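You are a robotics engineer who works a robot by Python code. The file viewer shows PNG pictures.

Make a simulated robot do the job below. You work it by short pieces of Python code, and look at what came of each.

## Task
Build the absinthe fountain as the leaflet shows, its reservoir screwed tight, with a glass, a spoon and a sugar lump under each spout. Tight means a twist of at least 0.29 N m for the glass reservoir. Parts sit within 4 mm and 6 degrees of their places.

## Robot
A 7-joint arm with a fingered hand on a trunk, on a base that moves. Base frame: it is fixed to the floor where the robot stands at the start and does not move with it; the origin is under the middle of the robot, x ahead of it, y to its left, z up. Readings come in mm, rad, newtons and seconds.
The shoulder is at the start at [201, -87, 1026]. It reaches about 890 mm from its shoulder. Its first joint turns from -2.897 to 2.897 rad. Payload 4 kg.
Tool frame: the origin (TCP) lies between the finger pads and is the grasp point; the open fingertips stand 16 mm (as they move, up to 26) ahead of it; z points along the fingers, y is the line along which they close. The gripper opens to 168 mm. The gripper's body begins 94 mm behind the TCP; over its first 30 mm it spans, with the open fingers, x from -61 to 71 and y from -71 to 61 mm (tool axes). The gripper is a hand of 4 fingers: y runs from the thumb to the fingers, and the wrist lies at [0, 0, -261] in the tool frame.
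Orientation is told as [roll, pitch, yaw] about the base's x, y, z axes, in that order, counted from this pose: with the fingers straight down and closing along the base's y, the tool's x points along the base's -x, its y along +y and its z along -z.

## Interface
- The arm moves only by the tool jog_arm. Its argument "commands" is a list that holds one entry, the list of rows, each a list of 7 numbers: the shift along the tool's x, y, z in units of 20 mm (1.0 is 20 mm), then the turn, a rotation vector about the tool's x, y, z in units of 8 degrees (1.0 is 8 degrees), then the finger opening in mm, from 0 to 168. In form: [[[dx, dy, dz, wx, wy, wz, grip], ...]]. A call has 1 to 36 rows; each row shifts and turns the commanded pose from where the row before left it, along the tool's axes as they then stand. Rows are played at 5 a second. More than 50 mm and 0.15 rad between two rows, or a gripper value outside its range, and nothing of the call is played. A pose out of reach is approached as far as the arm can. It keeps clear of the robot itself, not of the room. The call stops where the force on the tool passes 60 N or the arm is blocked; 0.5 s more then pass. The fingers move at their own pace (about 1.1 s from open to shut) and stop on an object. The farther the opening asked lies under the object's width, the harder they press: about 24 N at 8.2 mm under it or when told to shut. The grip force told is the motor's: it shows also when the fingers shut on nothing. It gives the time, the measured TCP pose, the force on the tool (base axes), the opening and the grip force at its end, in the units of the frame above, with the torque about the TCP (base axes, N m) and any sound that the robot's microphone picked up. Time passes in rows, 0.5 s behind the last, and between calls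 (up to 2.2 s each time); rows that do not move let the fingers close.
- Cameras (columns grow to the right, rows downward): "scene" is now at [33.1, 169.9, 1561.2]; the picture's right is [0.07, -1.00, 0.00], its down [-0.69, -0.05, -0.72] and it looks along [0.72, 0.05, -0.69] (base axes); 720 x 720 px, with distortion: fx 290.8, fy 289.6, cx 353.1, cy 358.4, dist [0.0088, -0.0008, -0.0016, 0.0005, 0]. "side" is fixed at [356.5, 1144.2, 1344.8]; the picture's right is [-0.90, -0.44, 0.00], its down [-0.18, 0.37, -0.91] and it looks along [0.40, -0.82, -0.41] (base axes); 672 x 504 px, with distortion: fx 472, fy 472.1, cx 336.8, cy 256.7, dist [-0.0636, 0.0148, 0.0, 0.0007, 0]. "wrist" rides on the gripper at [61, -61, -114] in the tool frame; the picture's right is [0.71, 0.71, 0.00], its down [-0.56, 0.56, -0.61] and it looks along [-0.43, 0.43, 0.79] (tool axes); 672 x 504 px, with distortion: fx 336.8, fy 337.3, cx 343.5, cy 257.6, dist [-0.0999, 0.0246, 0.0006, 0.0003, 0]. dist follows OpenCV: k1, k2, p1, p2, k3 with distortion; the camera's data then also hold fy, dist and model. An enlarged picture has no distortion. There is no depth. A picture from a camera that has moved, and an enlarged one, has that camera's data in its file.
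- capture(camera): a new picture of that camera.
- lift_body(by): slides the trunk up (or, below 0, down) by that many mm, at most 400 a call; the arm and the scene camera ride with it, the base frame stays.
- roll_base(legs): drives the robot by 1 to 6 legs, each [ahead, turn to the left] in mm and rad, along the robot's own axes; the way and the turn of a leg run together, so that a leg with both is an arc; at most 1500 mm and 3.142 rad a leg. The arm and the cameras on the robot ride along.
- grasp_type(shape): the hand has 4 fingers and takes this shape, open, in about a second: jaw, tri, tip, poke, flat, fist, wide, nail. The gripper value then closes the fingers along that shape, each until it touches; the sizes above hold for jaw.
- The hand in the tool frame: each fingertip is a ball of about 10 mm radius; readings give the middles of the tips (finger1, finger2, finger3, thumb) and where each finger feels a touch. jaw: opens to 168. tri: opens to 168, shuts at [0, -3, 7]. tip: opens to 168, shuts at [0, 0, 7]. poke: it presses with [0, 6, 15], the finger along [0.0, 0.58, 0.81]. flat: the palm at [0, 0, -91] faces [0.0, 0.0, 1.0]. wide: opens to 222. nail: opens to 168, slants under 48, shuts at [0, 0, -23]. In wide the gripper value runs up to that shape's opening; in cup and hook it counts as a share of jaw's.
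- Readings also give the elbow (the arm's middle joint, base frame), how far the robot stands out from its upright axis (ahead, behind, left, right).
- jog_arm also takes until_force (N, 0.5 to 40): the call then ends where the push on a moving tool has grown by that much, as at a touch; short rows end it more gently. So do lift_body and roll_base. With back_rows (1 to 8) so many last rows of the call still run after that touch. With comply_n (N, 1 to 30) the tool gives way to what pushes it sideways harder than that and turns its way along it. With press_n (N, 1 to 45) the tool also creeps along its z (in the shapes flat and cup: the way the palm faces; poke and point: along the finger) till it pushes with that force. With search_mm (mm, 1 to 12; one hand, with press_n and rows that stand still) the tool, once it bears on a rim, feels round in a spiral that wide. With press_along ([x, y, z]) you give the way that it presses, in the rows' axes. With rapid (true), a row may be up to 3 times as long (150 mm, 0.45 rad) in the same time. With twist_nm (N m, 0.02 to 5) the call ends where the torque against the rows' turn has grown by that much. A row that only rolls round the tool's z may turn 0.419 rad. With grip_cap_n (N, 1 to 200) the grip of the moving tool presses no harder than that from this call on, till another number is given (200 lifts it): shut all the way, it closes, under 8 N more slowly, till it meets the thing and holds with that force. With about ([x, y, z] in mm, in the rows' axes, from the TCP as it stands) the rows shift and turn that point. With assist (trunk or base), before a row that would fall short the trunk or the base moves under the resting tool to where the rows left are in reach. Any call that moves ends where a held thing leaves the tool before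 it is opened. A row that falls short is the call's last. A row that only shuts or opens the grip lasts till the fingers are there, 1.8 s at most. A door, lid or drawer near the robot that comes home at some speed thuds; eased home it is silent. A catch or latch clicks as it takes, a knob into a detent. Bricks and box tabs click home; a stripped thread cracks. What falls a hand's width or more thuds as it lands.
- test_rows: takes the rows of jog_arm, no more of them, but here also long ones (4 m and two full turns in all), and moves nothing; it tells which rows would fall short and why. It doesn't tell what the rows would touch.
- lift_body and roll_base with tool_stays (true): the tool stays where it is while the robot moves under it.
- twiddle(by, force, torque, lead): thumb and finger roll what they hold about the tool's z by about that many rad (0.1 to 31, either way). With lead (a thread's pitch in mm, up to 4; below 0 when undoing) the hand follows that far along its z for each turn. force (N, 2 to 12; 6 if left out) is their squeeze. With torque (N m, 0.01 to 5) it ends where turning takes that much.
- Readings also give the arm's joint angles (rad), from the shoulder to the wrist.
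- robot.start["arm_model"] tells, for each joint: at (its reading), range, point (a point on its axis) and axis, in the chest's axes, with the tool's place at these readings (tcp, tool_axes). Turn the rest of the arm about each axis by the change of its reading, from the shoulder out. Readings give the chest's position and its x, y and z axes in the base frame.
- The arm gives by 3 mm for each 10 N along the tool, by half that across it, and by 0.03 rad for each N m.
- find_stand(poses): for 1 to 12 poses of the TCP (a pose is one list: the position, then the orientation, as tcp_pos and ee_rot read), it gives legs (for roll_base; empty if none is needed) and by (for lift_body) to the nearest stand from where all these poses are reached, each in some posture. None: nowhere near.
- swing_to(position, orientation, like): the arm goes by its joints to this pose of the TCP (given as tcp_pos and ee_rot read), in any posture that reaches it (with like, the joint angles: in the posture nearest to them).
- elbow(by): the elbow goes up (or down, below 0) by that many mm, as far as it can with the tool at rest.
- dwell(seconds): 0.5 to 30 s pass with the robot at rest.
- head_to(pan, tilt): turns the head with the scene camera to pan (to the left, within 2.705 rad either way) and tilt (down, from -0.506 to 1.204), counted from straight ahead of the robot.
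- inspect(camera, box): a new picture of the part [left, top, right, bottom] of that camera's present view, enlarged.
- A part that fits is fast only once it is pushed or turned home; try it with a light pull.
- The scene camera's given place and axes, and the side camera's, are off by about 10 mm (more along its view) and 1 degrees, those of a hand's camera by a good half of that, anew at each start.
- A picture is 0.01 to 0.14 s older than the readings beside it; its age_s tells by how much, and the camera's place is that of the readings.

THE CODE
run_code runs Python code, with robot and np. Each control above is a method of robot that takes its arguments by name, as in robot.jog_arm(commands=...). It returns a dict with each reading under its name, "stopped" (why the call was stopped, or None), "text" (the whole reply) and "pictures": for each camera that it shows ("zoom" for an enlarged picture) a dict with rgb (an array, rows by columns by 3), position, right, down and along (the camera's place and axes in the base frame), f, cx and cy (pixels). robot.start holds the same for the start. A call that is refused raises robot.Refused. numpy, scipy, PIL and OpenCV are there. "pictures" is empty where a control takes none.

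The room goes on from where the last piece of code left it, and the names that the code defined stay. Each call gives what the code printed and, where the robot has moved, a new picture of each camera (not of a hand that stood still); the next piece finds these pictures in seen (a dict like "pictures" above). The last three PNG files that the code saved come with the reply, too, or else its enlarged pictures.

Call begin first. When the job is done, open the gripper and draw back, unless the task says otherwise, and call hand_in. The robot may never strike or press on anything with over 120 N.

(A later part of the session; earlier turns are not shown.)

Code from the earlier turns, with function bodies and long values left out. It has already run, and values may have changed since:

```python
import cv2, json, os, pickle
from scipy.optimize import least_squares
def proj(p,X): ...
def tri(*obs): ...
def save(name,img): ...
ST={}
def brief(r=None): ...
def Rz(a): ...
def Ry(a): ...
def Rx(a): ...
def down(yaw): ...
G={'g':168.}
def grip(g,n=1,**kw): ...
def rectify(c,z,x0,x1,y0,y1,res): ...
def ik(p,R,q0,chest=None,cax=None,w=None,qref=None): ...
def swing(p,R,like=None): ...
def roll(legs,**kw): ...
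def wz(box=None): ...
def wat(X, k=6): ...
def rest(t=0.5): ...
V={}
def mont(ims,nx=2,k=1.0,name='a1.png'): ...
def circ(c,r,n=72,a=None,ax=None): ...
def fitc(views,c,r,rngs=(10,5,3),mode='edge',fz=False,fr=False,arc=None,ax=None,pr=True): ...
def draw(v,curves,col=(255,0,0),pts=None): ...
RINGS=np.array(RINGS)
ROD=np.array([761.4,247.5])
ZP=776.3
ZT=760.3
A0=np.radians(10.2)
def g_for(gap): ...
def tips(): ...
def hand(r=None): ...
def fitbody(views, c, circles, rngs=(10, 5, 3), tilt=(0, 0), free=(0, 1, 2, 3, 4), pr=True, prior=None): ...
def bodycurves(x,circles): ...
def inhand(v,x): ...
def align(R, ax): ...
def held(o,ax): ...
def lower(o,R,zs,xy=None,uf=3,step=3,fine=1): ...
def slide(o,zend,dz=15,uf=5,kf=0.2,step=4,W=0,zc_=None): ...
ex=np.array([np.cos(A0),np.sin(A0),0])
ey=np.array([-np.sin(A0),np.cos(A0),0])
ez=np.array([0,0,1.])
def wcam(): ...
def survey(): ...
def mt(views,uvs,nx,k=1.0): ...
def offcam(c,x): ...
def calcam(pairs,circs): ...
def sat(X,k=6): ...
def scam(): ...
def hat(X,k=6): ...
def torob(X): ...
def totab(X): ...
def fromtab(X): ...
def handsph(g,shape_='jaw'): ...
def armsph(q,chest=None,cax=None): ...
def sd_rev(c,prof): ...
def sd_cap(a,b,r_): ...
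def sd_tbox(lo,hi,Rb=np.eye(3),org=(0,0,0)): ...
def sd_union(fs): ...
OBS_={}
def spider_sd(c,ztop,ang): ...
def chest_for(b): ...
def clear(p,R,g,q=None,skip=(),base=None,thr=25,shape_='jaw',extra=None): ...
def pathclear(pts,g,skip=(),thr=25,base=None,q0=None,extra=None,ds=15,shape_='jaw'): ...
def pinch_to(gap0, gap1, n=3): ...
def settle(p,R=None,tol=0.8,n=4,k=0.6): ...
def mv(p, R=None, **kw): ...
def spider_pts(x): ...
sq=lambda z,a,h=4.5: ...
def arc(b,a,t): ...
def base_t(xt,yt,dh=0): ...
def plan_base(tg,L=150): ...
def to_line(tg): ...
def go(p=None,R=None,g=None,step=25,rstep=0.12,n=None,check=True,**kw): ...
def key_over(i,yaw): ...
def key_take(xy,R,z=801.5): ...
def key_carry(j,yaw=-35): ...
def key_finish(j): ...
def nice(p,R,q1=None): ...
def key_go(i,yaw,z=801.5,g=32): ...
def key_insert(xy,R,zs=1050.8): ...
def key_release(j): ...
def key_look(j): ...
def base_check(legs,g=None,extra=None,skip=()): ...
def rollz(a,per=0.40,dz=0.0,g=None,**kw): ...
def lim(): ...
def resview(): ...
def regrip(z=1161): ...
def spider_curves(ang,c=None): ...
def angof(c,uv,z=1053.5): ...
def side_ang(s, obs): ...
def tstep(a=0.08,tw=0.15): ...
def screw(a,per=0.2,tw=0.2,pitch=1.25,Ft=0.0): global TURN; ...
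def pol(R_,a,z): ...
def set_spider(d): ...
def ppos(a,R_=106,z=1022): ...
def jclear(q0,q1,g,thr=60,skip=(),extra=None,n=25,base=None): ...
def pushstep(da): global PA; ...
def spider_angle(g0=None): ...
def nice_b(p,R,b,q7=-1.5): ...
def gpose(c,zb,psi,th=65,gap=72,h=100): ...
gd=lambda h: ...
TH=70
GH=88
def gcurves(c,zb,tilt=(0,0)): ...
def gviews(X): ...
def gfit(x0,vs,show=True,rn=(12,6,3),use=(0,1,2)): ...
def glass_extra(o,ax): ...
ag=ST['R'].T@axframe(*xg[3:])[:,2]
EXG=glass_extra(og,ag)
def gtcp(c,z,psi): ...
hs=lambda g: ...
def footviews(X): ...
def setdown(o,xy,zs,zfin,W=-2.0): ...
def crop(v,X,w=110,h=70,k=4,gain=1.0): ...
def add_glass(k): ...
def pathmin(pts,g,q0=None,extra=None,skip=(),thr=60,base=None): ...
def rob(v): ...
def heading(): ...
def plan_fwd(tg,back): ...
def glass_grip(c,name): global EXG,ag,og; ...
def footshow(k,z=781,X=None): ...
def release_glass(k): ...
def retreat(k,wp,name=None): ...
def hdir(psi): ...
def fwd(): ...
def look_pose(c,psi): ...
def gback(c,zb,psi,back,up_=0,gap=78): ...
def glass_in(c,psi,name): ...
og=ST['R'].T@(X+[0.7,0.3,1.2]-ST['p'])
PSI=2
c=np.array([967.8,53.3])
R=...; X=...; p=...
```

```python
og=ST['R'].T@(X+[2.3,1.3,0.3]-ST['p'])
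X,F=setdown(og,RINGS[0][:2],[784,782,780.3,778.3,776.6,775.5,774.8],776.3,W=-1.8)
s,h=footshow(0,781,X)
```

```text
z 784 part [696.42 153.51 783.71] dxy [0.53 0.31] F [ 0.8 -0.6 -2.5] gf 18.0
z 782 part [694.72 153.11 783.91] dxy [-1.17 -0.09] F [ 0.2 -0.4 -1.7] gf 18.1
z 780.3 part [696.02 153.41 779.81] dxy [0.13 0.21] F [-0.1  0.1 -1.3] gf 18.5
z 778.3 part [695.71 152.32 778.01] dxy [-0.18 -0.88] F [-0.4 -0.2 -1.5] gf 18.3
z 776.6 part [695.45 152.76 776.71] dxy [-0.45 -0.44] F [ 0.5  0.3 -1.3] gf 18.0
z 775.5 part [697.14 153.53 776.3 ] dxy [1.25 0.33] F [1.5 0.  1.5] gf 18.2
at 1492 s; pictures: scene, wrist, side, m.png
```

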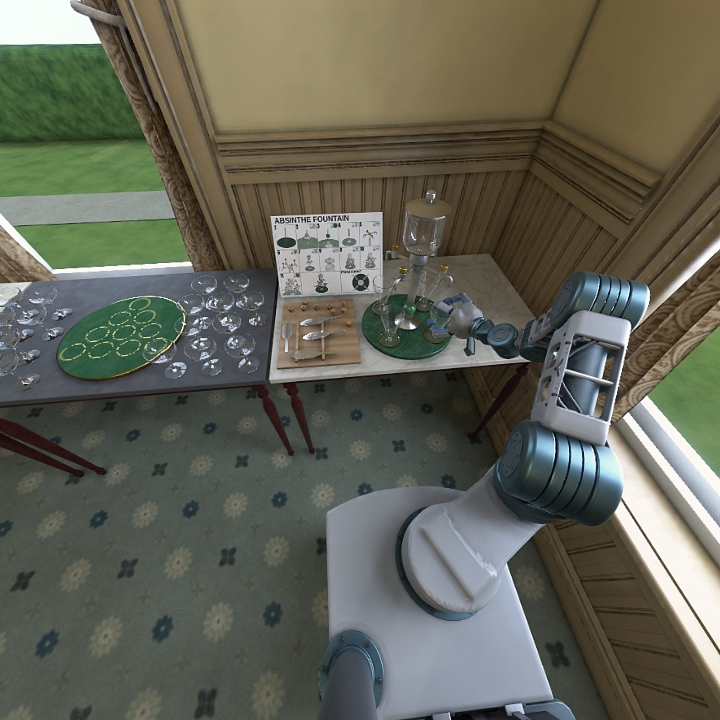

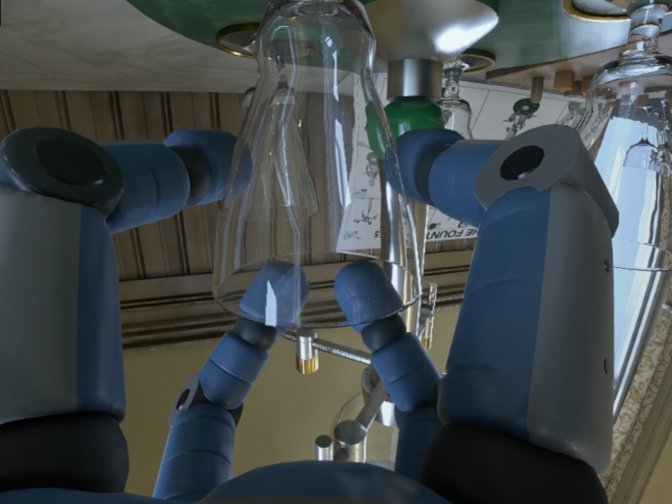

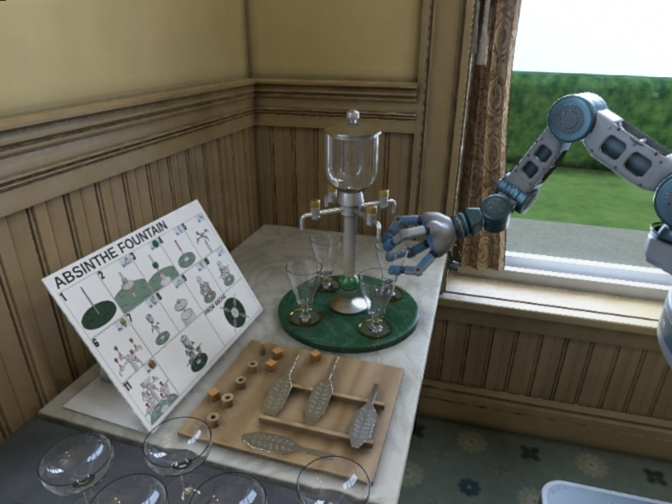

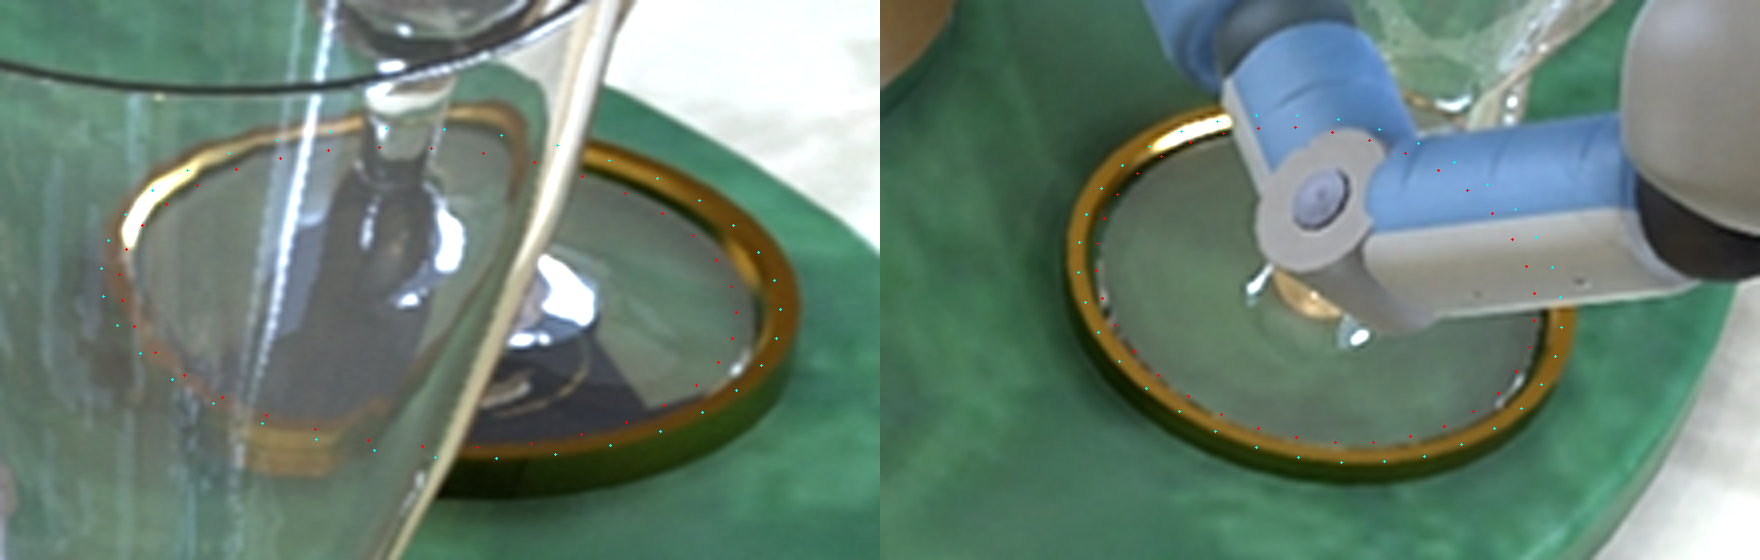

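```python
release_glass(0)
if retreat(0,[(18,45,0),(17,90,10),(12,140,60)]):
    if base_check([[-260,0]]): roll([[-260,0]])
    R=down(A0-np.pi/4); D=-560-totab([*ST['robot x, y, heading'][:2],0])[0]
    p=fromtab([0,330,960]); pw=p-fwd()*D; q,e=nice(pw,R); print(q,e)
    if jclear(ST['joint angles'],q,120,thr=200)>90:
        swing(pw,R,q); grip(130,1)
        if base_check([[D,0]]): roll([[D,0]]); brief(); print(totab([*ST['robot x, y, heading'][:2],0]))
```

```text
w 116.8 gf 0.1 tips [[67.7, -0.4, 6.7], [-0.2, 68.2, 7.3], [-67.3, 0.6, 6.5], [-0.1, -67.8, 7.0]] touch []
[(6.8, 'G0', 't3'), (42.6, 'spider', 'k2'), (45.5, 'rod', 't1')] 0.0 [ 1.36 -0.69  0.6   2.33 -1.01 -0.53 -1.86]
t 1502.4 tcp [574.2 103.3 973.1] rot [1.096, -0.729, -0.852] F [-0.1  0.3  1.1] M [-0.01, 0.0, 0.01] w 116.9 gf 0.1 q [1.36, -0.68, 0.6, 2.33, -1.01, -0.52, -1.86] 
base ymin -145 xmin -1314 leg 342 [] end [-1050.83   127.99] -0.011
base [-301.2, 182.2, 0.17]
[-0.41 -0.    0.3   1.83  0.    1.01 -0.38] 4.2079860209501125e-05
jclear []
base ymin -149 xmin -1319 leg 121 [] end [-559.72  119.86] -0.008
base [186.9, 266.7, 0.169]
t 1511.1 tcp [694.8 570.8 960.9] rot [0.0, 0.001, -0.605] F [ 0.1  0.3 -0.5] M [0.02, 0.0, -0.02] w 129.0 gf 0.2 q [-0.39, -0.02, 0.3, 1.84, -0.0, 1.01, -0.38] 
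[-562.02  120.63    0.  ]
at 1511 s; pictures: scene, wrist, side
```

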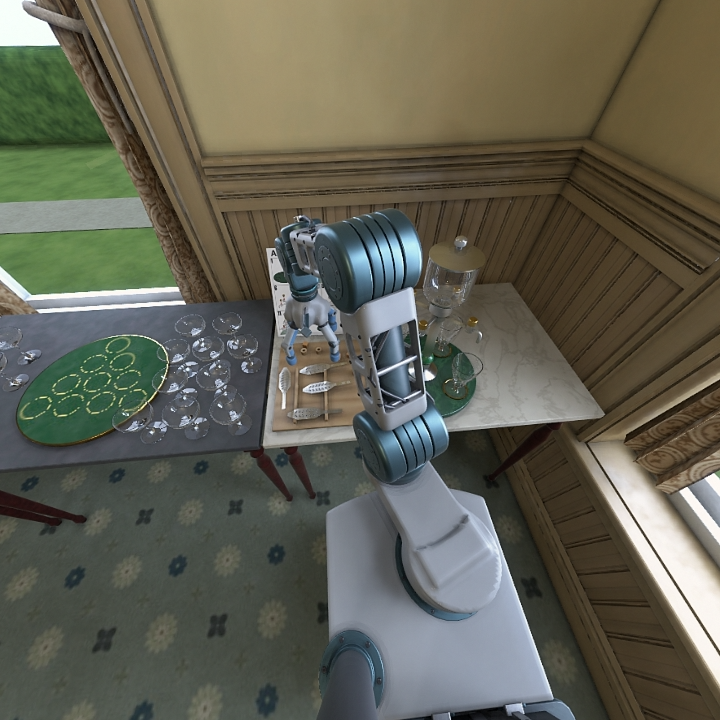

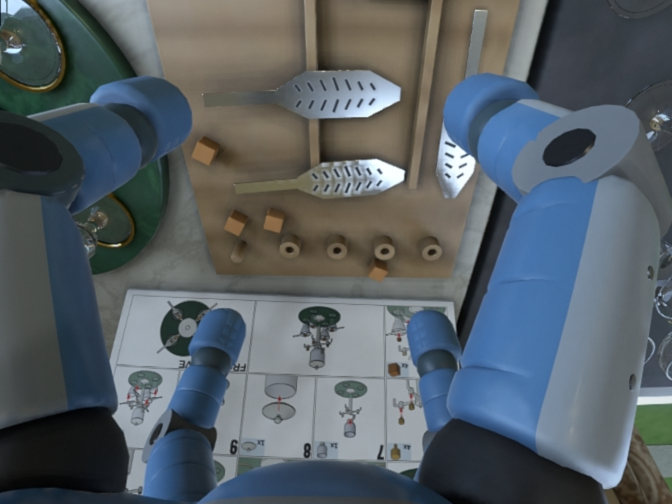

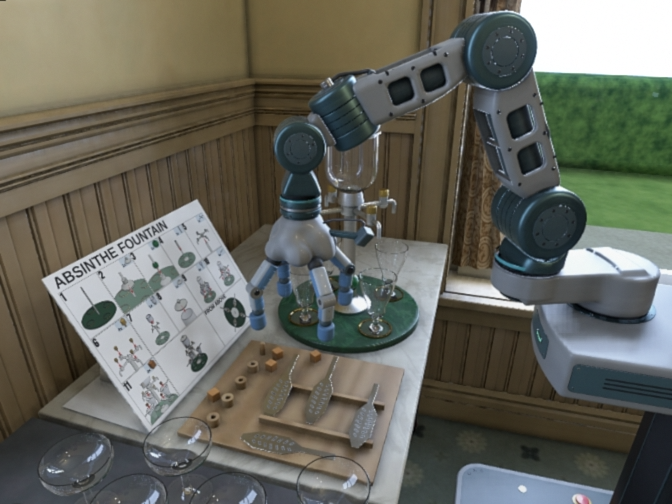

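```python
grip(168,2); SV=[]
Rd=down(A0-np.pi/4)
pts=[fromtab(v) for v in [(30,340,900),(-40,340,900),(-110,350,900),(-110,410,900),(-30,410,900)]]
print(pathmin([(ST['p'],ST['R'])]+[(p,Rd) for p in pts],168,thr=70))
for p in pts:
    go(p,Rd,step=15); rest(0.6); SV.append(wz([120,0,540,315]))
SS=[sat(fromtab([-40,330,780]),3.6), hat(fromtab([-40,330,780]),5)]
mont(SV[:4],2,1,'m.png'); mont([SV[4],SS[0],SS[1]['rgb'][100:604,24:]],2,1,'m2.png')
```

```text
([(43.0, 'coupes', 't1')], np.float64(0.0), array([-0.52, -0.04,  0.47,  1.82, -0.  ,  0.86, -0.23]))
at 1522 s; pictures: scene, wrist, side, m.png, m2.png
```

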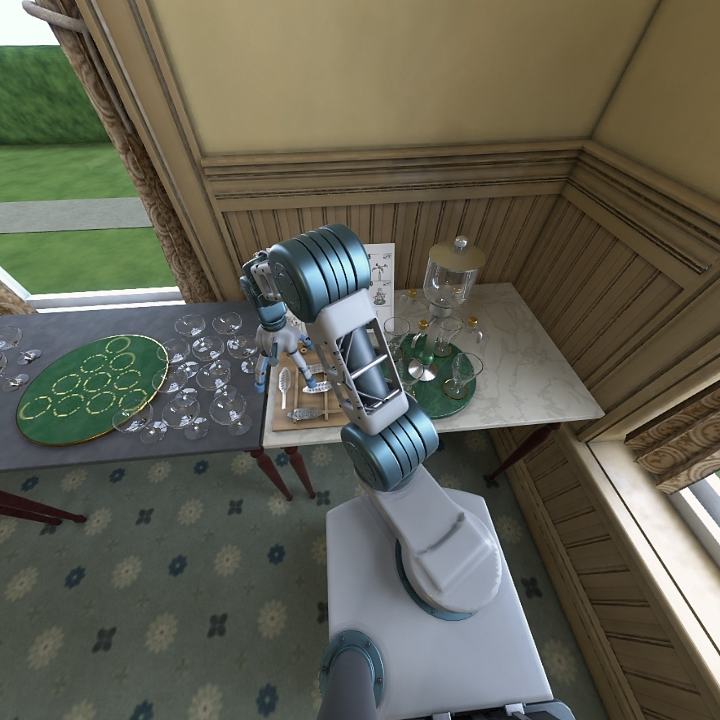

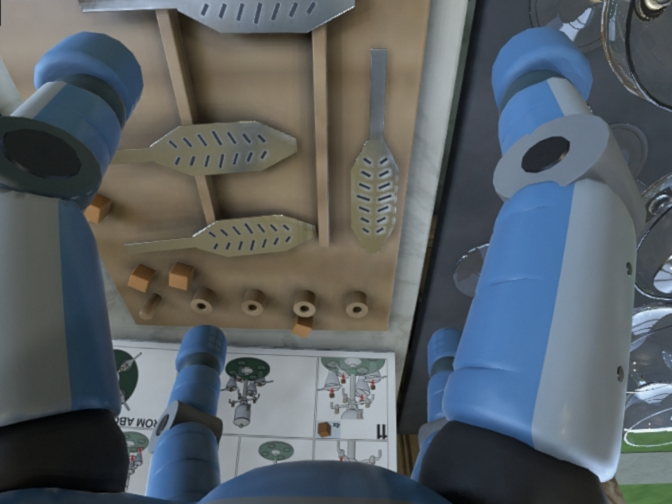

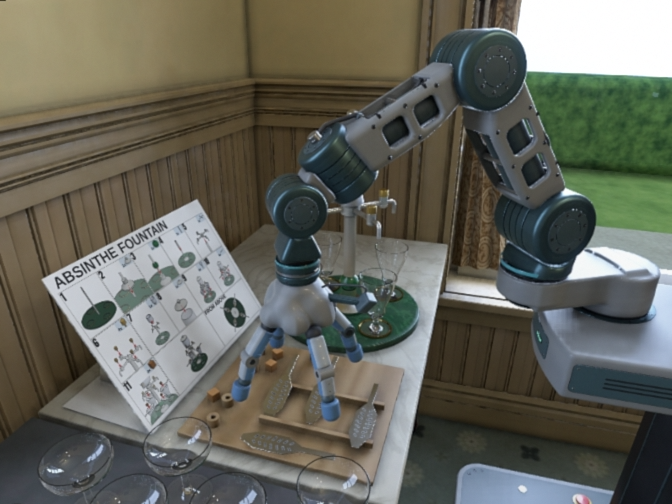

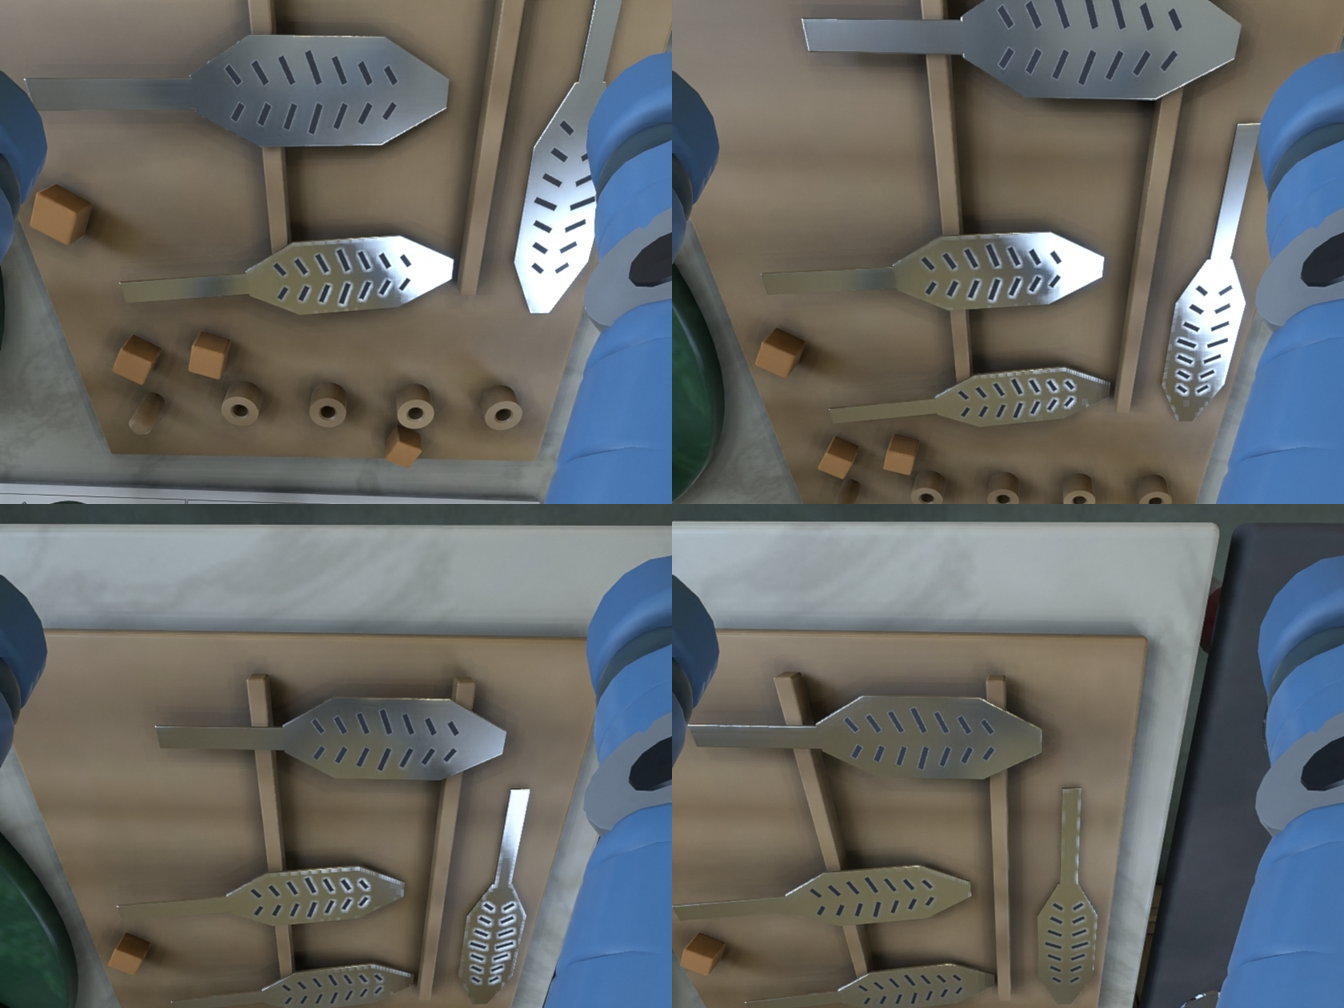

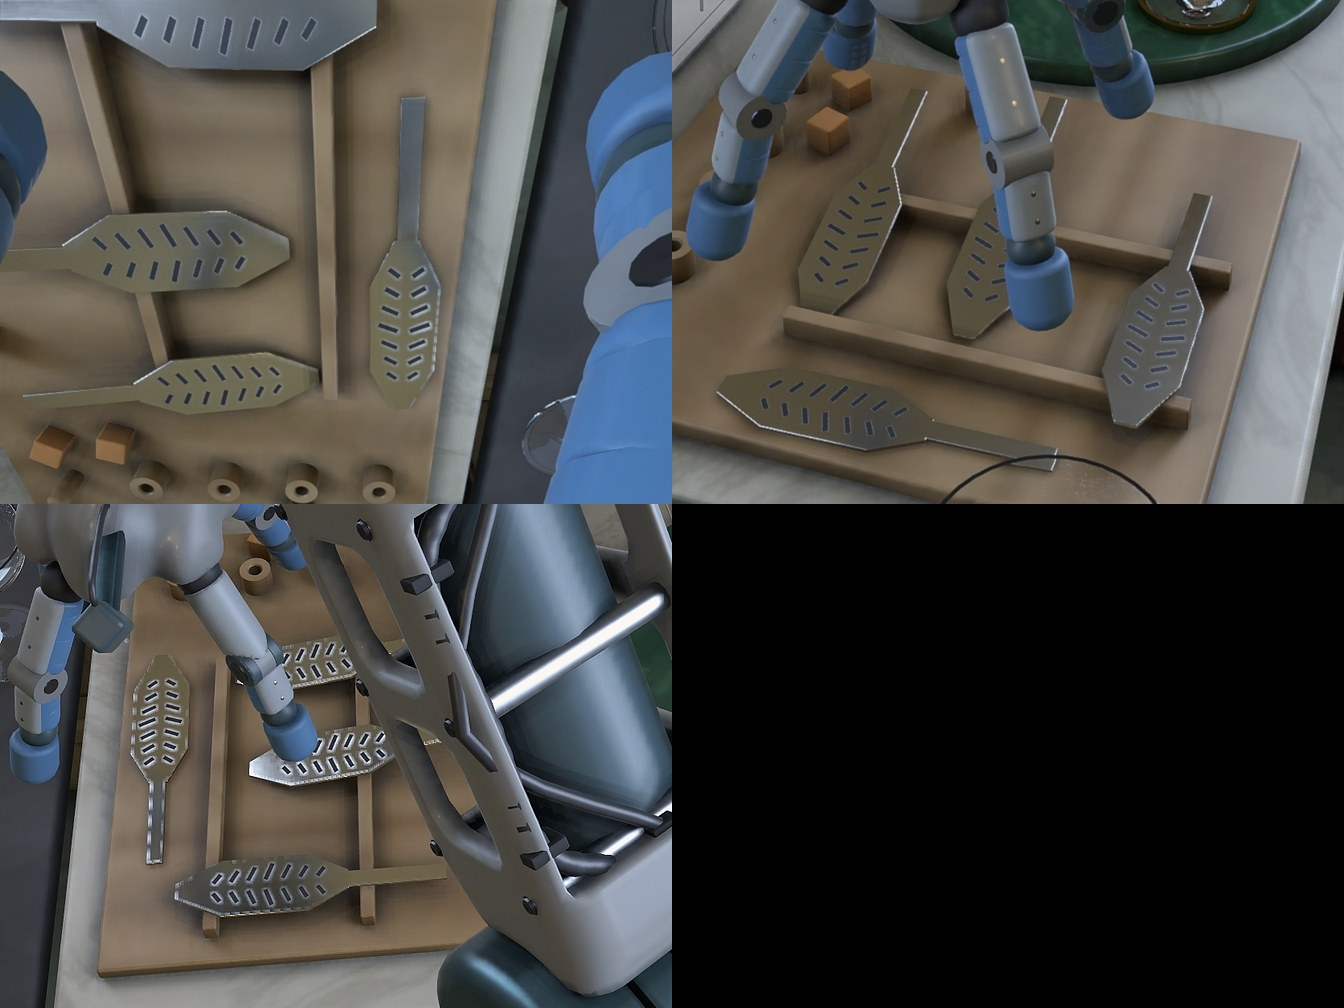

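```python
A_=[(155,222),(158,243),(281,224),(283,246),(333,194),(332,275),(450,196),(441,276),(507,228),(503,251)]
B_=[(17,221),(24,242),(142,222),(149,245),(192,191),(203,274),(311,193),(312,275),(370,227),(369,249)]
Pts=[]
for a,b in zip(A_,B_):
    X,e=tri((SV[2],a),(SV[3],b)); Pts.append(totab(X)); print(np.round(totab(X),1),e)
```

```text
[-125.   263.8  776.4] [0.2, 0.2]
[-115.1  262.4  775.5] [0.2, 0.2]
[-125.6  322.4  779.4] [0.0, 0.0]
[-114.7  322.1  777.5] [0.2, 0.2]
[-137.5  346.2  774.9] [0.1, 0.1]
[-100.8  344.8  777.5] [0.1, 0.1]
[-136.6  398.8  773.4] [0.1, 0.1]
[-101.2  397.7  778.9] [0.1, 0.1]
[-124.2  425.3  779.6] [0.2, 0.2]
[-114.4  424.9  780.9] [0.0, 0.0]
at 1522 s; pictures: none, as the robot has not moved
```

```python
from scipy.ndimage import map_coordinates, gaussian_filter1d
SH=np.array([52.5,26.5,26.5,50.,109.,5.,18.,5.4])  # tip, sh1, sh2, neck, end, half widths tip/blade/handle
def sp_poly(sh=None):
    a,b,c_,d,e,wt,wb,wh=SH if sh is None else sh
    return np.array([[-a,-wt],[-b,-wb],[c_,-wb],[d,-wh],[e,-wh],[e,wh],[d,wh],[c_,wb],[-b,wb],[-a,wt]])
def sp_R(x): return Rz(x[3])@Ry(-x[4])@Rx(x[5])   # yaw of handle, pitch (handle up), roll
def sp_pts(x,sh=None,P=None):
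    P=sp_poly(sh) if P is None else P; return x[:3]+np.c_[P,np.zeros(len(P))]@sp_R(x).T
SAMP=[(i,f) for i,n in enumerate([5,9,5,10,2,10,5,9,5,2]) for f in (np.arange(n)+0.5)/n*0.8+0.1]
def sp_samples(x,sh=None):
    V_=sp_pts(x,sh); A=np.array([V_[i]*(1-f)+V_[(i+1)%10]*f for i,f in SAMP]); T=np.array([V_[(i+1)%10]-V_[i] for i,f in SAMP])
    return A,T/np.linalg.norm(T,axis=1)[:,None]
def notblue(v):
    g=cv2.GaussianBlur(np.asarray(v['rgb']).astype(np.float32),(0,0),2); m=((g[...,2]-g[...,0])>0.42*g[...,2])&(g[...,2]>40)
    return cv2.dilate(m.astype(np.uint8),np.ones((9,9)))==0
def sp_edges(v,x,sh,rng,thr=0.5):
    A,T=sp_samples(x,sh); u=proj(v,A); t=proj(v,A+T)-u; t/=np.linalg.norm(t,axis=1)[:,None]; nn=np.c_[t[:,1],-t[:,0]]
    im=np.asarray(v['rgb']).astype(float); H,W=im.shape[:2]; s=np.arange(-rng-2,rng+2.01,0.25); out=[]
    if 'nb' not in v: v['nb']=notblue(v)
    for i in range(len(A)):
        P_=u[i]+s[:,None]*nn[i]
        if P_.min()<2 or P_[:,0].max()>W-3 or P_[:,1].max()>H-3 or not v['nb'][int(u[i,1]),int(u[i,0])]: continue
        pr=np.stack([np.mean([map_coordinates(im[...,k],[P_[:,1]+o*t[i,1],P_[:,0]+o*t[i,0]],order=1) for o in(-2,-1,0,1,2)],0) for k in range(3)],1)
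        g=np.linalg.norm(gaussian_filter1d(pr,3.5,axis=0,order=1),axis=1); j=8+np.argmax(g[8:-8])
        if g[j]>thr: out.append((i,*P_[j],*nn[i]))
    return np.array(out)
def sp_fit(items,rngs=(10,5,3),shape=False,free=(0,1,2,3,4,5),pr=True):
    # items: list of (views, x)
    global SH
    xs=[np.array(x,float) for _,x in items]; sh=SH.copy(); free=list(free); nf=len(free)
    for rng in rngs:
        E=[[(v,sp_edges(v,x,sh,rng)) for v in vs] for (vs,_),x in zip(items,xs)]
        def f(y):
            s_=y[-8:] if shape else sh; out=[]
            for k,El in enumerate(E):
                x=xs[k].copy(); x[free]=y[nf*k:nf*k+nf]; A,_=sp_samples(x,s_)
                for v,e in El:
                    if len(e)>2: out.append(((proj(v,A[e[:,0].astype(int)])-e[:,1:3])*e[:,3:5]).sum(1))
            if shape: out.append([(s_[1]-s_[2])*10])
            return np.concatenate(out)
        y0=np.concatenate([x[free] for x in xs]+([sh] if shape else [])); sc_=np.concatenate([np.array([1,1,1,.02,.02,.05])[free]]*len(xs)+([np.ones(8)] if shape else []))
        s=least_squares(f,y0,loss='cauchy',f_scale=0.8,x_scale=sc_)
        for k in range(len(xs)): xs[k][free]=s.x[nf*k:nf*k+nf]
        if shape: sh=s.x[-8:].copy()
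    if shape: SH=sh; print('shape',SH)
    if pr:
        for x in xs: print('spoon tab',totab(x[:3]),'yaw_t %.1f pitch %.1f roll %.1f'%(np.degrees(x[3]-A0),np.degrees(x[4]),np.degrees(x[5])))
        print('med px',round(float(np.median(np.abs(s.fun))),2),len(s.fun))
    return xs
def sp_init(o1,o2):
    a,_=tri(*o1); b,_=tri(*o2); d=b-a; L=np.linalg.norm(d); print('len',round(L,1),totab(a),totab(b))
    return np.r_[a+d/L*SH[0],np.arctan2(d[1],d[0]),np.arcsin(d[2]/L),0]
x0=sp_init([(SV[2],(505,239)),(SV[3],(369.5,238))],[(SV[2],(156.5,232)),(SV[3],(20,231))])
x1=sp_init([(SV[0],(448,94)),(SV[1],(431,265)),(SV[3],(299,385))],[(SV[0],(27,95)),(SV[1],(93,283)),(SV[2],(119,410))])
x2=sp_init([(SV[0],(453,268)),(SV[1],(437,389)),(SV[4],(317,376))],[(SV[0],(123,292)),(SV[1],(158,415)),(SV[4],(23,402))])
x3=sp_init([(SV[0],(540,313)),(SV[1],(513,421)),(SV[4],(401,408))],[(SV[2],(521,285)),(SV[3],(400,285)),(SV[4],(413,98))])
SP=sp_fit([(SV[1:],x0),(SV,x1),(SV,x2),(SV,x3)],(6,4,2.5),shape=True)
mont([draw(v,[sp_pts(x) for x in SP]) for v in (SV[0],SV[2],SV[4],SS[0])],2,1,'m.png')
```

```text
len 161.7 [-119.43  425.1   780.11] [-120.61  263.47  776.68]
len 157.1 [-33.13 385.07 771.36] [-34.93 230.69 800.3 ]
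len 154.6 [ 37.43 394.4  775.1 ] [ 40.19 241.6  798.39]
len 155.3 [ 62.03 442.95 772.16] [-93.2  440.16 770.44]
shape [ 51.63  24.82  24.82  50.34 104.68   4.9   17.87   4.81]
spoon tab [-121.38  372.43  782.78] yaw_t -90.8 pitch 1.0 roll 3.3
spoon tab [-33.94 333.71 781.68] yaw_t -90.6 pitch 10.5 roll 1.0
spoon tab [ 39.83 343.78 780.2 ] yaw_t -88.8 pitch 8.6 roll 1.0
spoon tab [ 10.43 441.51 772.09] yaw_t -178.7 pitch 0.0 roll 0.7
med px 0.46 1021
at 1522 s; pictures: m.png
```

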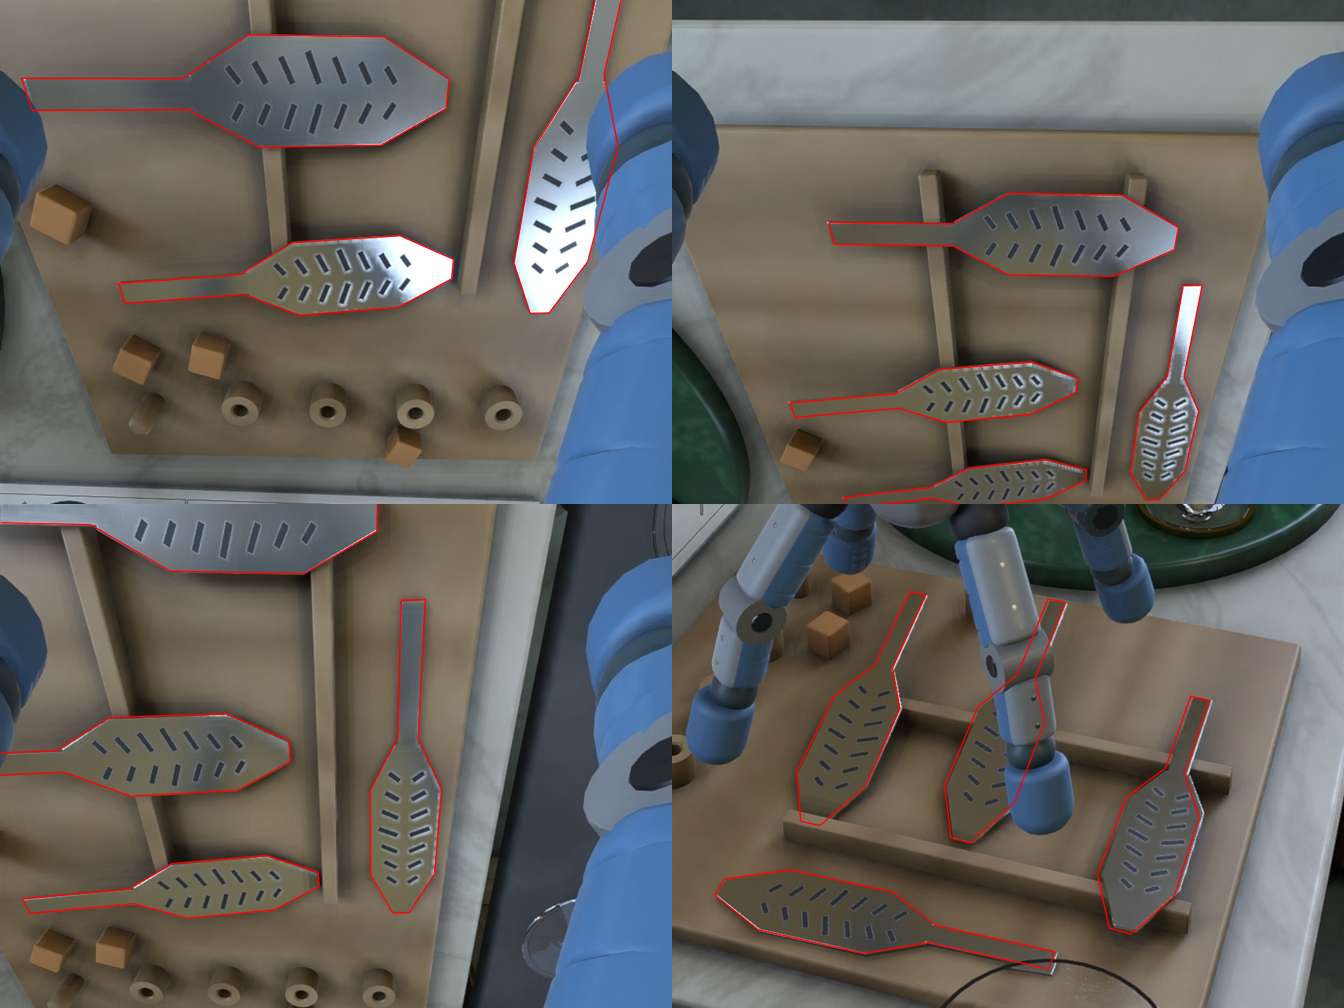

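```python
def leaf_rect(v,P0,up_,res=0.12,n=900):
    e1=-ey; a=(np.arange(n)-n/2)*res; U,W=np.meshgrid(a,-a); X=P0+U[...,None]*e1+W[...,None]*up_
    uv=proj(v,X.reshape(-1,3)).reshape(n,n,2).astype(np.float32)
    return cv2.remap(np.asarray(v['rgb']).astype(np.uint8),uv[...,0],uv[...,1],cv2.INTER_CUBIC)
Pc,e=tri((V['top2'],(671-361.5,503-288.5)),(V['above'],(671-(1005-672),503-(761-504)))); print(totab(Pc),e)
upv=ex*155+ez*262; upv/=np.linalg.norm(upv)
ims=[leaf_rect(v,Pc,upv) for v in (V['top2'],V['above'])]
save('m.png',np.hstack(ims))
```

```text
[223.13 146.62 803.09] [0.8, 0.8]
at 1522 s; pictures: m.png
```

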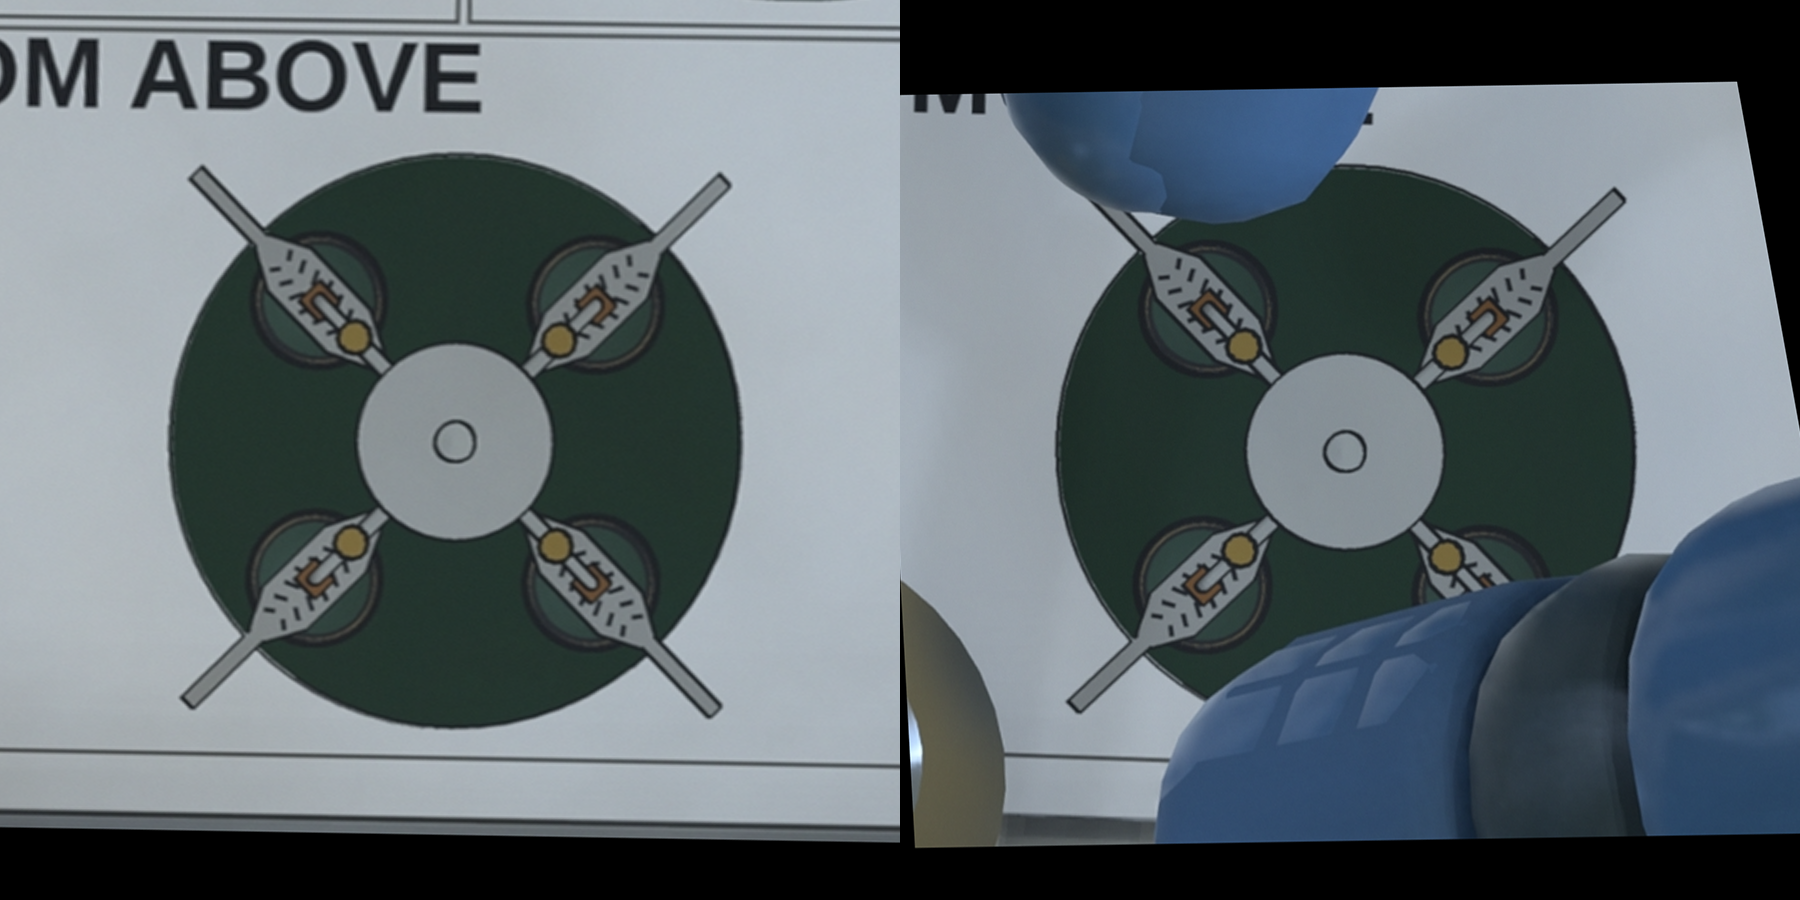

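```python
def sp_sd(x):
    def f(X):
        L=(X-x[:3])@sp_R(x); s=np.clip(L[:,0],-SH[0],SH[4]); w=np.interp(s,[-SH[0],-SH[1],SH[2],SH[3],SH[4]],[SH[5],SH[6],SH[6],SH[7],SH[7]])
        return np.sqrt((L[:,0]-s)**2+np.maximum(np.abs(L[:,1])-w,0)**2+np.maximum(np.abs(L[:,2]+1)-1,0)**2)
    return f
for i,x in enumerate(SP): OBS_['sp%d'%i]=sp_sd(x)
def sp_tool(x,s,cam=0,dz=0.0):
    # hand normal to the spoon, tips' middle on the handle at s; cam = camera's direction from the handle's
    Rs=sp_R(x); R=Rs@down(np.radians(cam-225)); return x[:3]+Rs@np.array([s,0,-1+dz])-R[:,2]*7,R
def sp_goal(k,z=908.3): return np.r_[pol(115,[-135,-45,45,135][k],z),A0+np.radians([-135,-45,45,135][k]),0,0]
def best_q(p,R,B,g,skip=(),q1s=(-1.4,-1,-0.6,-0.2,0.2,0.6,1,1.4)):
    out=[]
    for q1 in q1s:
        for q7 in (-2,0,2):
            w=np.array(p)-R[:,2]*261; j1=B[:2]+60*np.array([np.cos(B[2]),np.sin(B[2])]); j2=j1+170*np.array([np.cos(B[2]-q1),np.sin(B[2]-q1)])
            q0=np.array([q1,-(np.arctan2(*(w[:2]-j2)[::-1])-B[2])-q1,0.5,1.4,0,1.0,q7])
            q,e=ik(np.array(p,float),R,q0,*chest_for(B),w=[30,1,0,0,1,0,0])
            if e<1 and np.abs(q[6])<2.85 and np.abs(q[4])<1.35:
                cl=clear(p,R,g,q,skip,B,80); arm=[d for d,k,n in cl if n in('fore','upper','link1','j5','j6','elbow','shoulder','wrist')]
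                out.append((round(min(arm+[80]),0),np.round(q,2),cl[:3])); break
    return out
for b in [(-480,0),(-540,0)]:
    B=base_t(*b); print('--',b)
    for k,cam in [(2,0),(1,-90),(3,0),(0,0)]:
        p,R=sp_tool(sp_goal(k),84,cam); o=best_q(p,R,B,40,skip=('G%d'%k,)); o.sort(key=lambda t:-t[0]+5*abs(t[1][1]))
        print(k,cam,o[:2])
```

```text
-- (-480, 0)
2 0 [(42.0, array([-0.6 ,  0.49,  0.56,  1.61,  0.  ,  0.97,  1.68]), [(24.1, 'spider', 'palm'), (41.8, 'res', 'j5'), (48.8, 'kk1', 'palm')]), (43.0, array([-1.  ,  1.  ,  0.72,  1.33,  0.  ,  1.09,  1.57]), [(24.1, 'spider', 'palm'), (43.3, 'res', 'j5'), (48.8, 'kk1', 'palm')])]
1 -90 [(42.0, array([ 0.6 , -0.49,  0.56,  1.61,  0.  ,  0.97, -1.68]), [(24.1, 'spider', 'palm'), (42.0, 'res', 'j5'), (48.8, 'kk0', 'palm')]), (43.0, array([ 1.  , -1.  ,  0.72,  1.33,  0.  ,  1.09, -1.57]), [(24.1, 'spider', 'palm'), (43.4, 'res', 'j5'), (48.8, 'kk0', 'palm')])]
3 0 [(80, array([-1.16,  1.22, -0.14,  2.57,  0.  ,  0.71, -0.06]), [(24.1, 'spider', 'palm'), (48.8, 'kk2', 'palm')]), (80, array([-1.16,  1.22, -0.14,  2.57,  0.  ,  0.72, -0.05]), [(24.1, 'spider', 'palm'), (48.8, 'kk2', 'palm')])]
0 0 [(80, array([-0.23,  1.22, -0.14,  2.57,  0.  ,  0.71, -2.56]), [(24.1, 'spider', 'palm'), (48.8, 'kk3', 'palm')]), (80, array([-0.23,  1.22, -0.14,  2.57,  0.  ,  0.72, -2.56]), [(24.1, 'spider', 'palm'), (48.8, 'kk3', 'palm')])]
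-- (-540, 0)
2 0 [(39.0, array([-1.12,  1.14,  1.3 ,  0.26,  0.  ,  1.58,  1.55]), [(24.1, 'spider', 'palm'), (38.8, 'res', 'j5'), (48.8, 'kk1', 'palm')]), (35.0, array([-1.  ,  1.  ,  1.04,  0.77,  0.  ,  1.34,  1.57]), [(24.1, 'spider', 'palm'), (34.9, 'res', 'fore'), (48.8, 'kk1', 'palm')])]
1 -90 [(39.0, array([ 1.12, -1.14,  1.3 ,  0.26,  0.  ,  1.58, -1.56]), [(24.1, 'spider', 'palm'), (38.9, 'res', 'j5'), (48.8, 'kk0', 'palm')]), (35.0, array([ 1.  , -1.  ,  1.04,  0.77,  0.  ,  1.34, -1.57]), [(24.1, 'spider', 'palm'), (35.0, 'res', 'fore'), (48.8, 'kk0', 'palm')])]
3 0 [(80, array([-0.69,  0.52, -0.14,  2.57,  0.  ,  0.71,  0.17]), [(24.1, 'spider', 'palm'), (48.8, 'kk2', 'palm')]), (80, array([-0.1 , -0.52, -0.14,  2.57,  0.  ,  0.71,  0.62]), [(24.1, 'spider', 'palm'), (48.8, 'kk2', 'palm')])]
0 0 [(80, array([ 0.1 ,  0.52, -0.14,  2.57,  0.  ,  0.71, -2.19]), [(24.1, 'spider', 'palm'), (48.8, 'kk3', 'palm')]), (80, array([ 0.69, -0.52, -0.14,  2.57,  0.  ,  0.71, -1.74]), [(24.1, 'spider', 'palm'), (48.8, 'kk3', 'palm')])]
at 1522 s; pictures: none, as the robot has not moved
```

```python
for nm,o in [('railR front-left',[(SV[2],(248,178)),(SV[3],(102,177))]),('railR front-right',[(SV[2],(268,177)),(SV[3],(123,176))]),('railL fl',[(SV[2],(456,180)),(SV[3],(315,178))]),('railL fr',[(SV[2],(476,181)),(SV[3],(335,179))]),('railL rear',[(SV[0],(476,294)),(SV[1],(458,412)),(SV[4],(337,399))]),('tray FL',[(SV[3],(474,134)),(SS[0],(0,0))])]:
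    if nm.startswith('tray'): continue
    X,e=tri(*o); print(nm,np.round(totab(X),1),e)
rt=rectify(SV[2],781,*[0]*0,x0=560,x1=700,y0=470,y1=680,res=0.25) if False else None
def trect(v,z,x0,x1,y0,y1,res=0.25,grid=20):
    xs=np.arange(x1,x0,-res); ys=np.arange(y1,y0,-res); YY,XX=np.meshgrid(ys,xs)
    W=np.stack([XX,YY,np.full_like(XX,z)],-1).reshape(-1,3)@Rz(A0).T+[*ROD,0]
    uv=proj(v,W).reshape(XX.shape+(2,)).astype(np.float32)
    im=cv2.remap(np.asarray(v['rgb']).astype(np.uint8),uv[...,0],uv[...,1],cv2.INTER_CUBIC)
    for gx in np.arange(np.ceil(x0/grid)*grid,x1,grid):
        r_=int(round((x1-gx)/res)); cv2.line(im,(0,r_),(8,r_),(255,255,0),1); cv2.putText(im,str(int(gx)),(10,r_+4),0,0.4,(255,255,0),1)
        for gy in np.arange(np.ceil(y0/grid)*grid,y1,grid): cv2.circle(im,(int(round((y1-gy)/res)),r_),1,(255,0,0),-1)
    for gy in np.arange(np.ceil(y0/grid)*grid,y1,grid):
        c_=int(round((y1-gy)/res)); cv2.putText(im,str(int(gy)),(c_-12,14),0,0.4,(255,255,0),1)
    return im
save('m.png',np.vstack([trect(SV[2],781,-200,-70,240,500),trect(SV[3],781,-200,-70,240,500)]))
B=np.array(ST['robot x, y, heading'])
for i,s_,cam in [(0,88,0),(1,82,0),(1,82,-90),(2,82,0),(2,82,-90)]:
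    p,R=sp_tool(SP[i],s_,cam); print(i,cam,totab(p),clear(p,R,g_for(20),None,skip=('sp%d'%i,),thr=40))
```

```text
railR front-left [-144.3  309.7  778.5] [0.3, 0.3]
railR front-right [-144.3  318.1  776.8] [0.3, 0.3]
railL fl [-142.8  400.8  772.6] [0.1, 0.1]
railL fr [-142.6  409.6  773. ] [0.1, 0.1]
railL rear [ 46.8 405.8 784.1] [0.2, 0.2, 0.3]
0 0 [-122.98  284.56  790.28] [(2.6, 'tray', 't1'), (10.6, 'table', 't1'), (35.2, 'sp1', 'f2')]
1 0 [-34.86 254.19 802.53] [(12.5, 'tray', 't1'), (15.8, 'lump3', 't3'), (20.5, 'table', 't1'), (35.9, 'sp2', 'f2')]
1 -90 [-34.86 254.19 802.53] [(12.5, 'tray', 't0'), (15.8, 'lump3', 't2'), (20.5, 'table', 't0'), (35.9, 'sp2', 'f1')]
2 0 [ 41.47 263.62 798.45] [(5.9, 'lump1', 't2'), (9.0, 'tray', 't1'), (9.7, 'lump3', 't0'), (10.9, 'lump0', 't3'), (17.0, 'table', 't1'), (29.3, 'sp1', 'f1'), (36.8, 'peg', 'f3')]
2 -90 [ 41.47 263.62 798.45] [(5.9, 'lump1', 't1'), (9.0, 'tray', 't0'), (9.7, 'lump3', 't3'), (10.9, 'lump0', 't2'), (17.0, 'table', 't0'), (29.3, 'sp1', 'f0'), (36.8, 'peg', 'f2')]
at 1522 s; pictures: m.png
```

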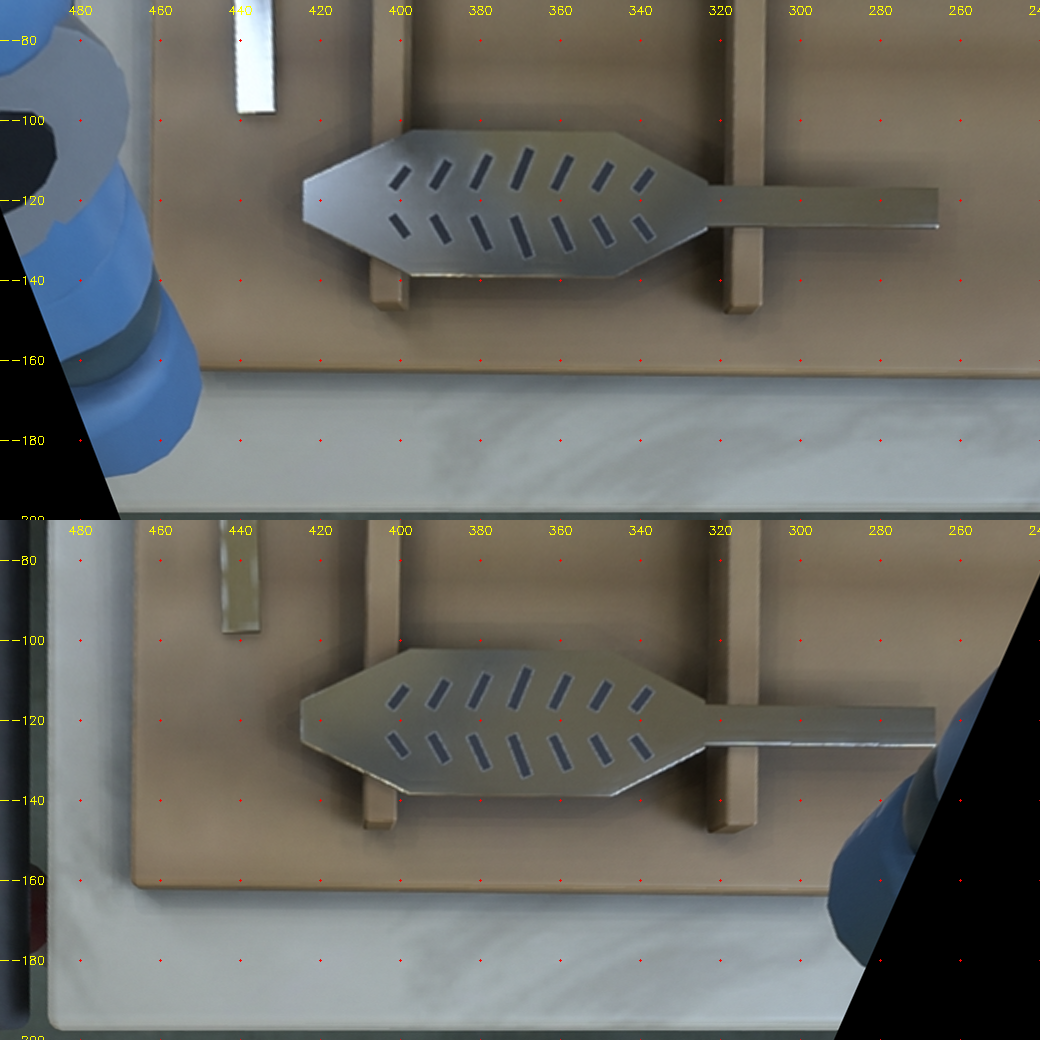

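```python
OBS_['tray']=sd_tbox(-163,166,185,468,ZT,770) if False else OBS_['tray']
go(fromtab([-60,330,960]),Rd,g=60,step=20)
legs=plan_fwd(base_t(-560,0),520); print(legs)
if base_check(legs):
    roll(legs[:1]); l2=to_line(base_t(-560,0)); print(l2)
    if base_check(l2): roll(l2); print(totab([*ST['robot x, y, heading'][:2],0]),heading()-A0); brief()
```

```text
[[-520, 0], [np.float64(270.965309354146), np.float64(-0.45727764704214857)], [np.float64(270.965309354146), np.float64(0.46630123074557017)]]
base ymin -307 xmin -1345 leg 123 [(-5.6, 'spider', 'k2'), (24.8, 'kk2', 'k2'), (35.6, 'G3', 't2'), (77.3, 'res', 'palm')] end [-560.    0.] 0.0
at 1524 s; pictures: scene, wrist, side
```

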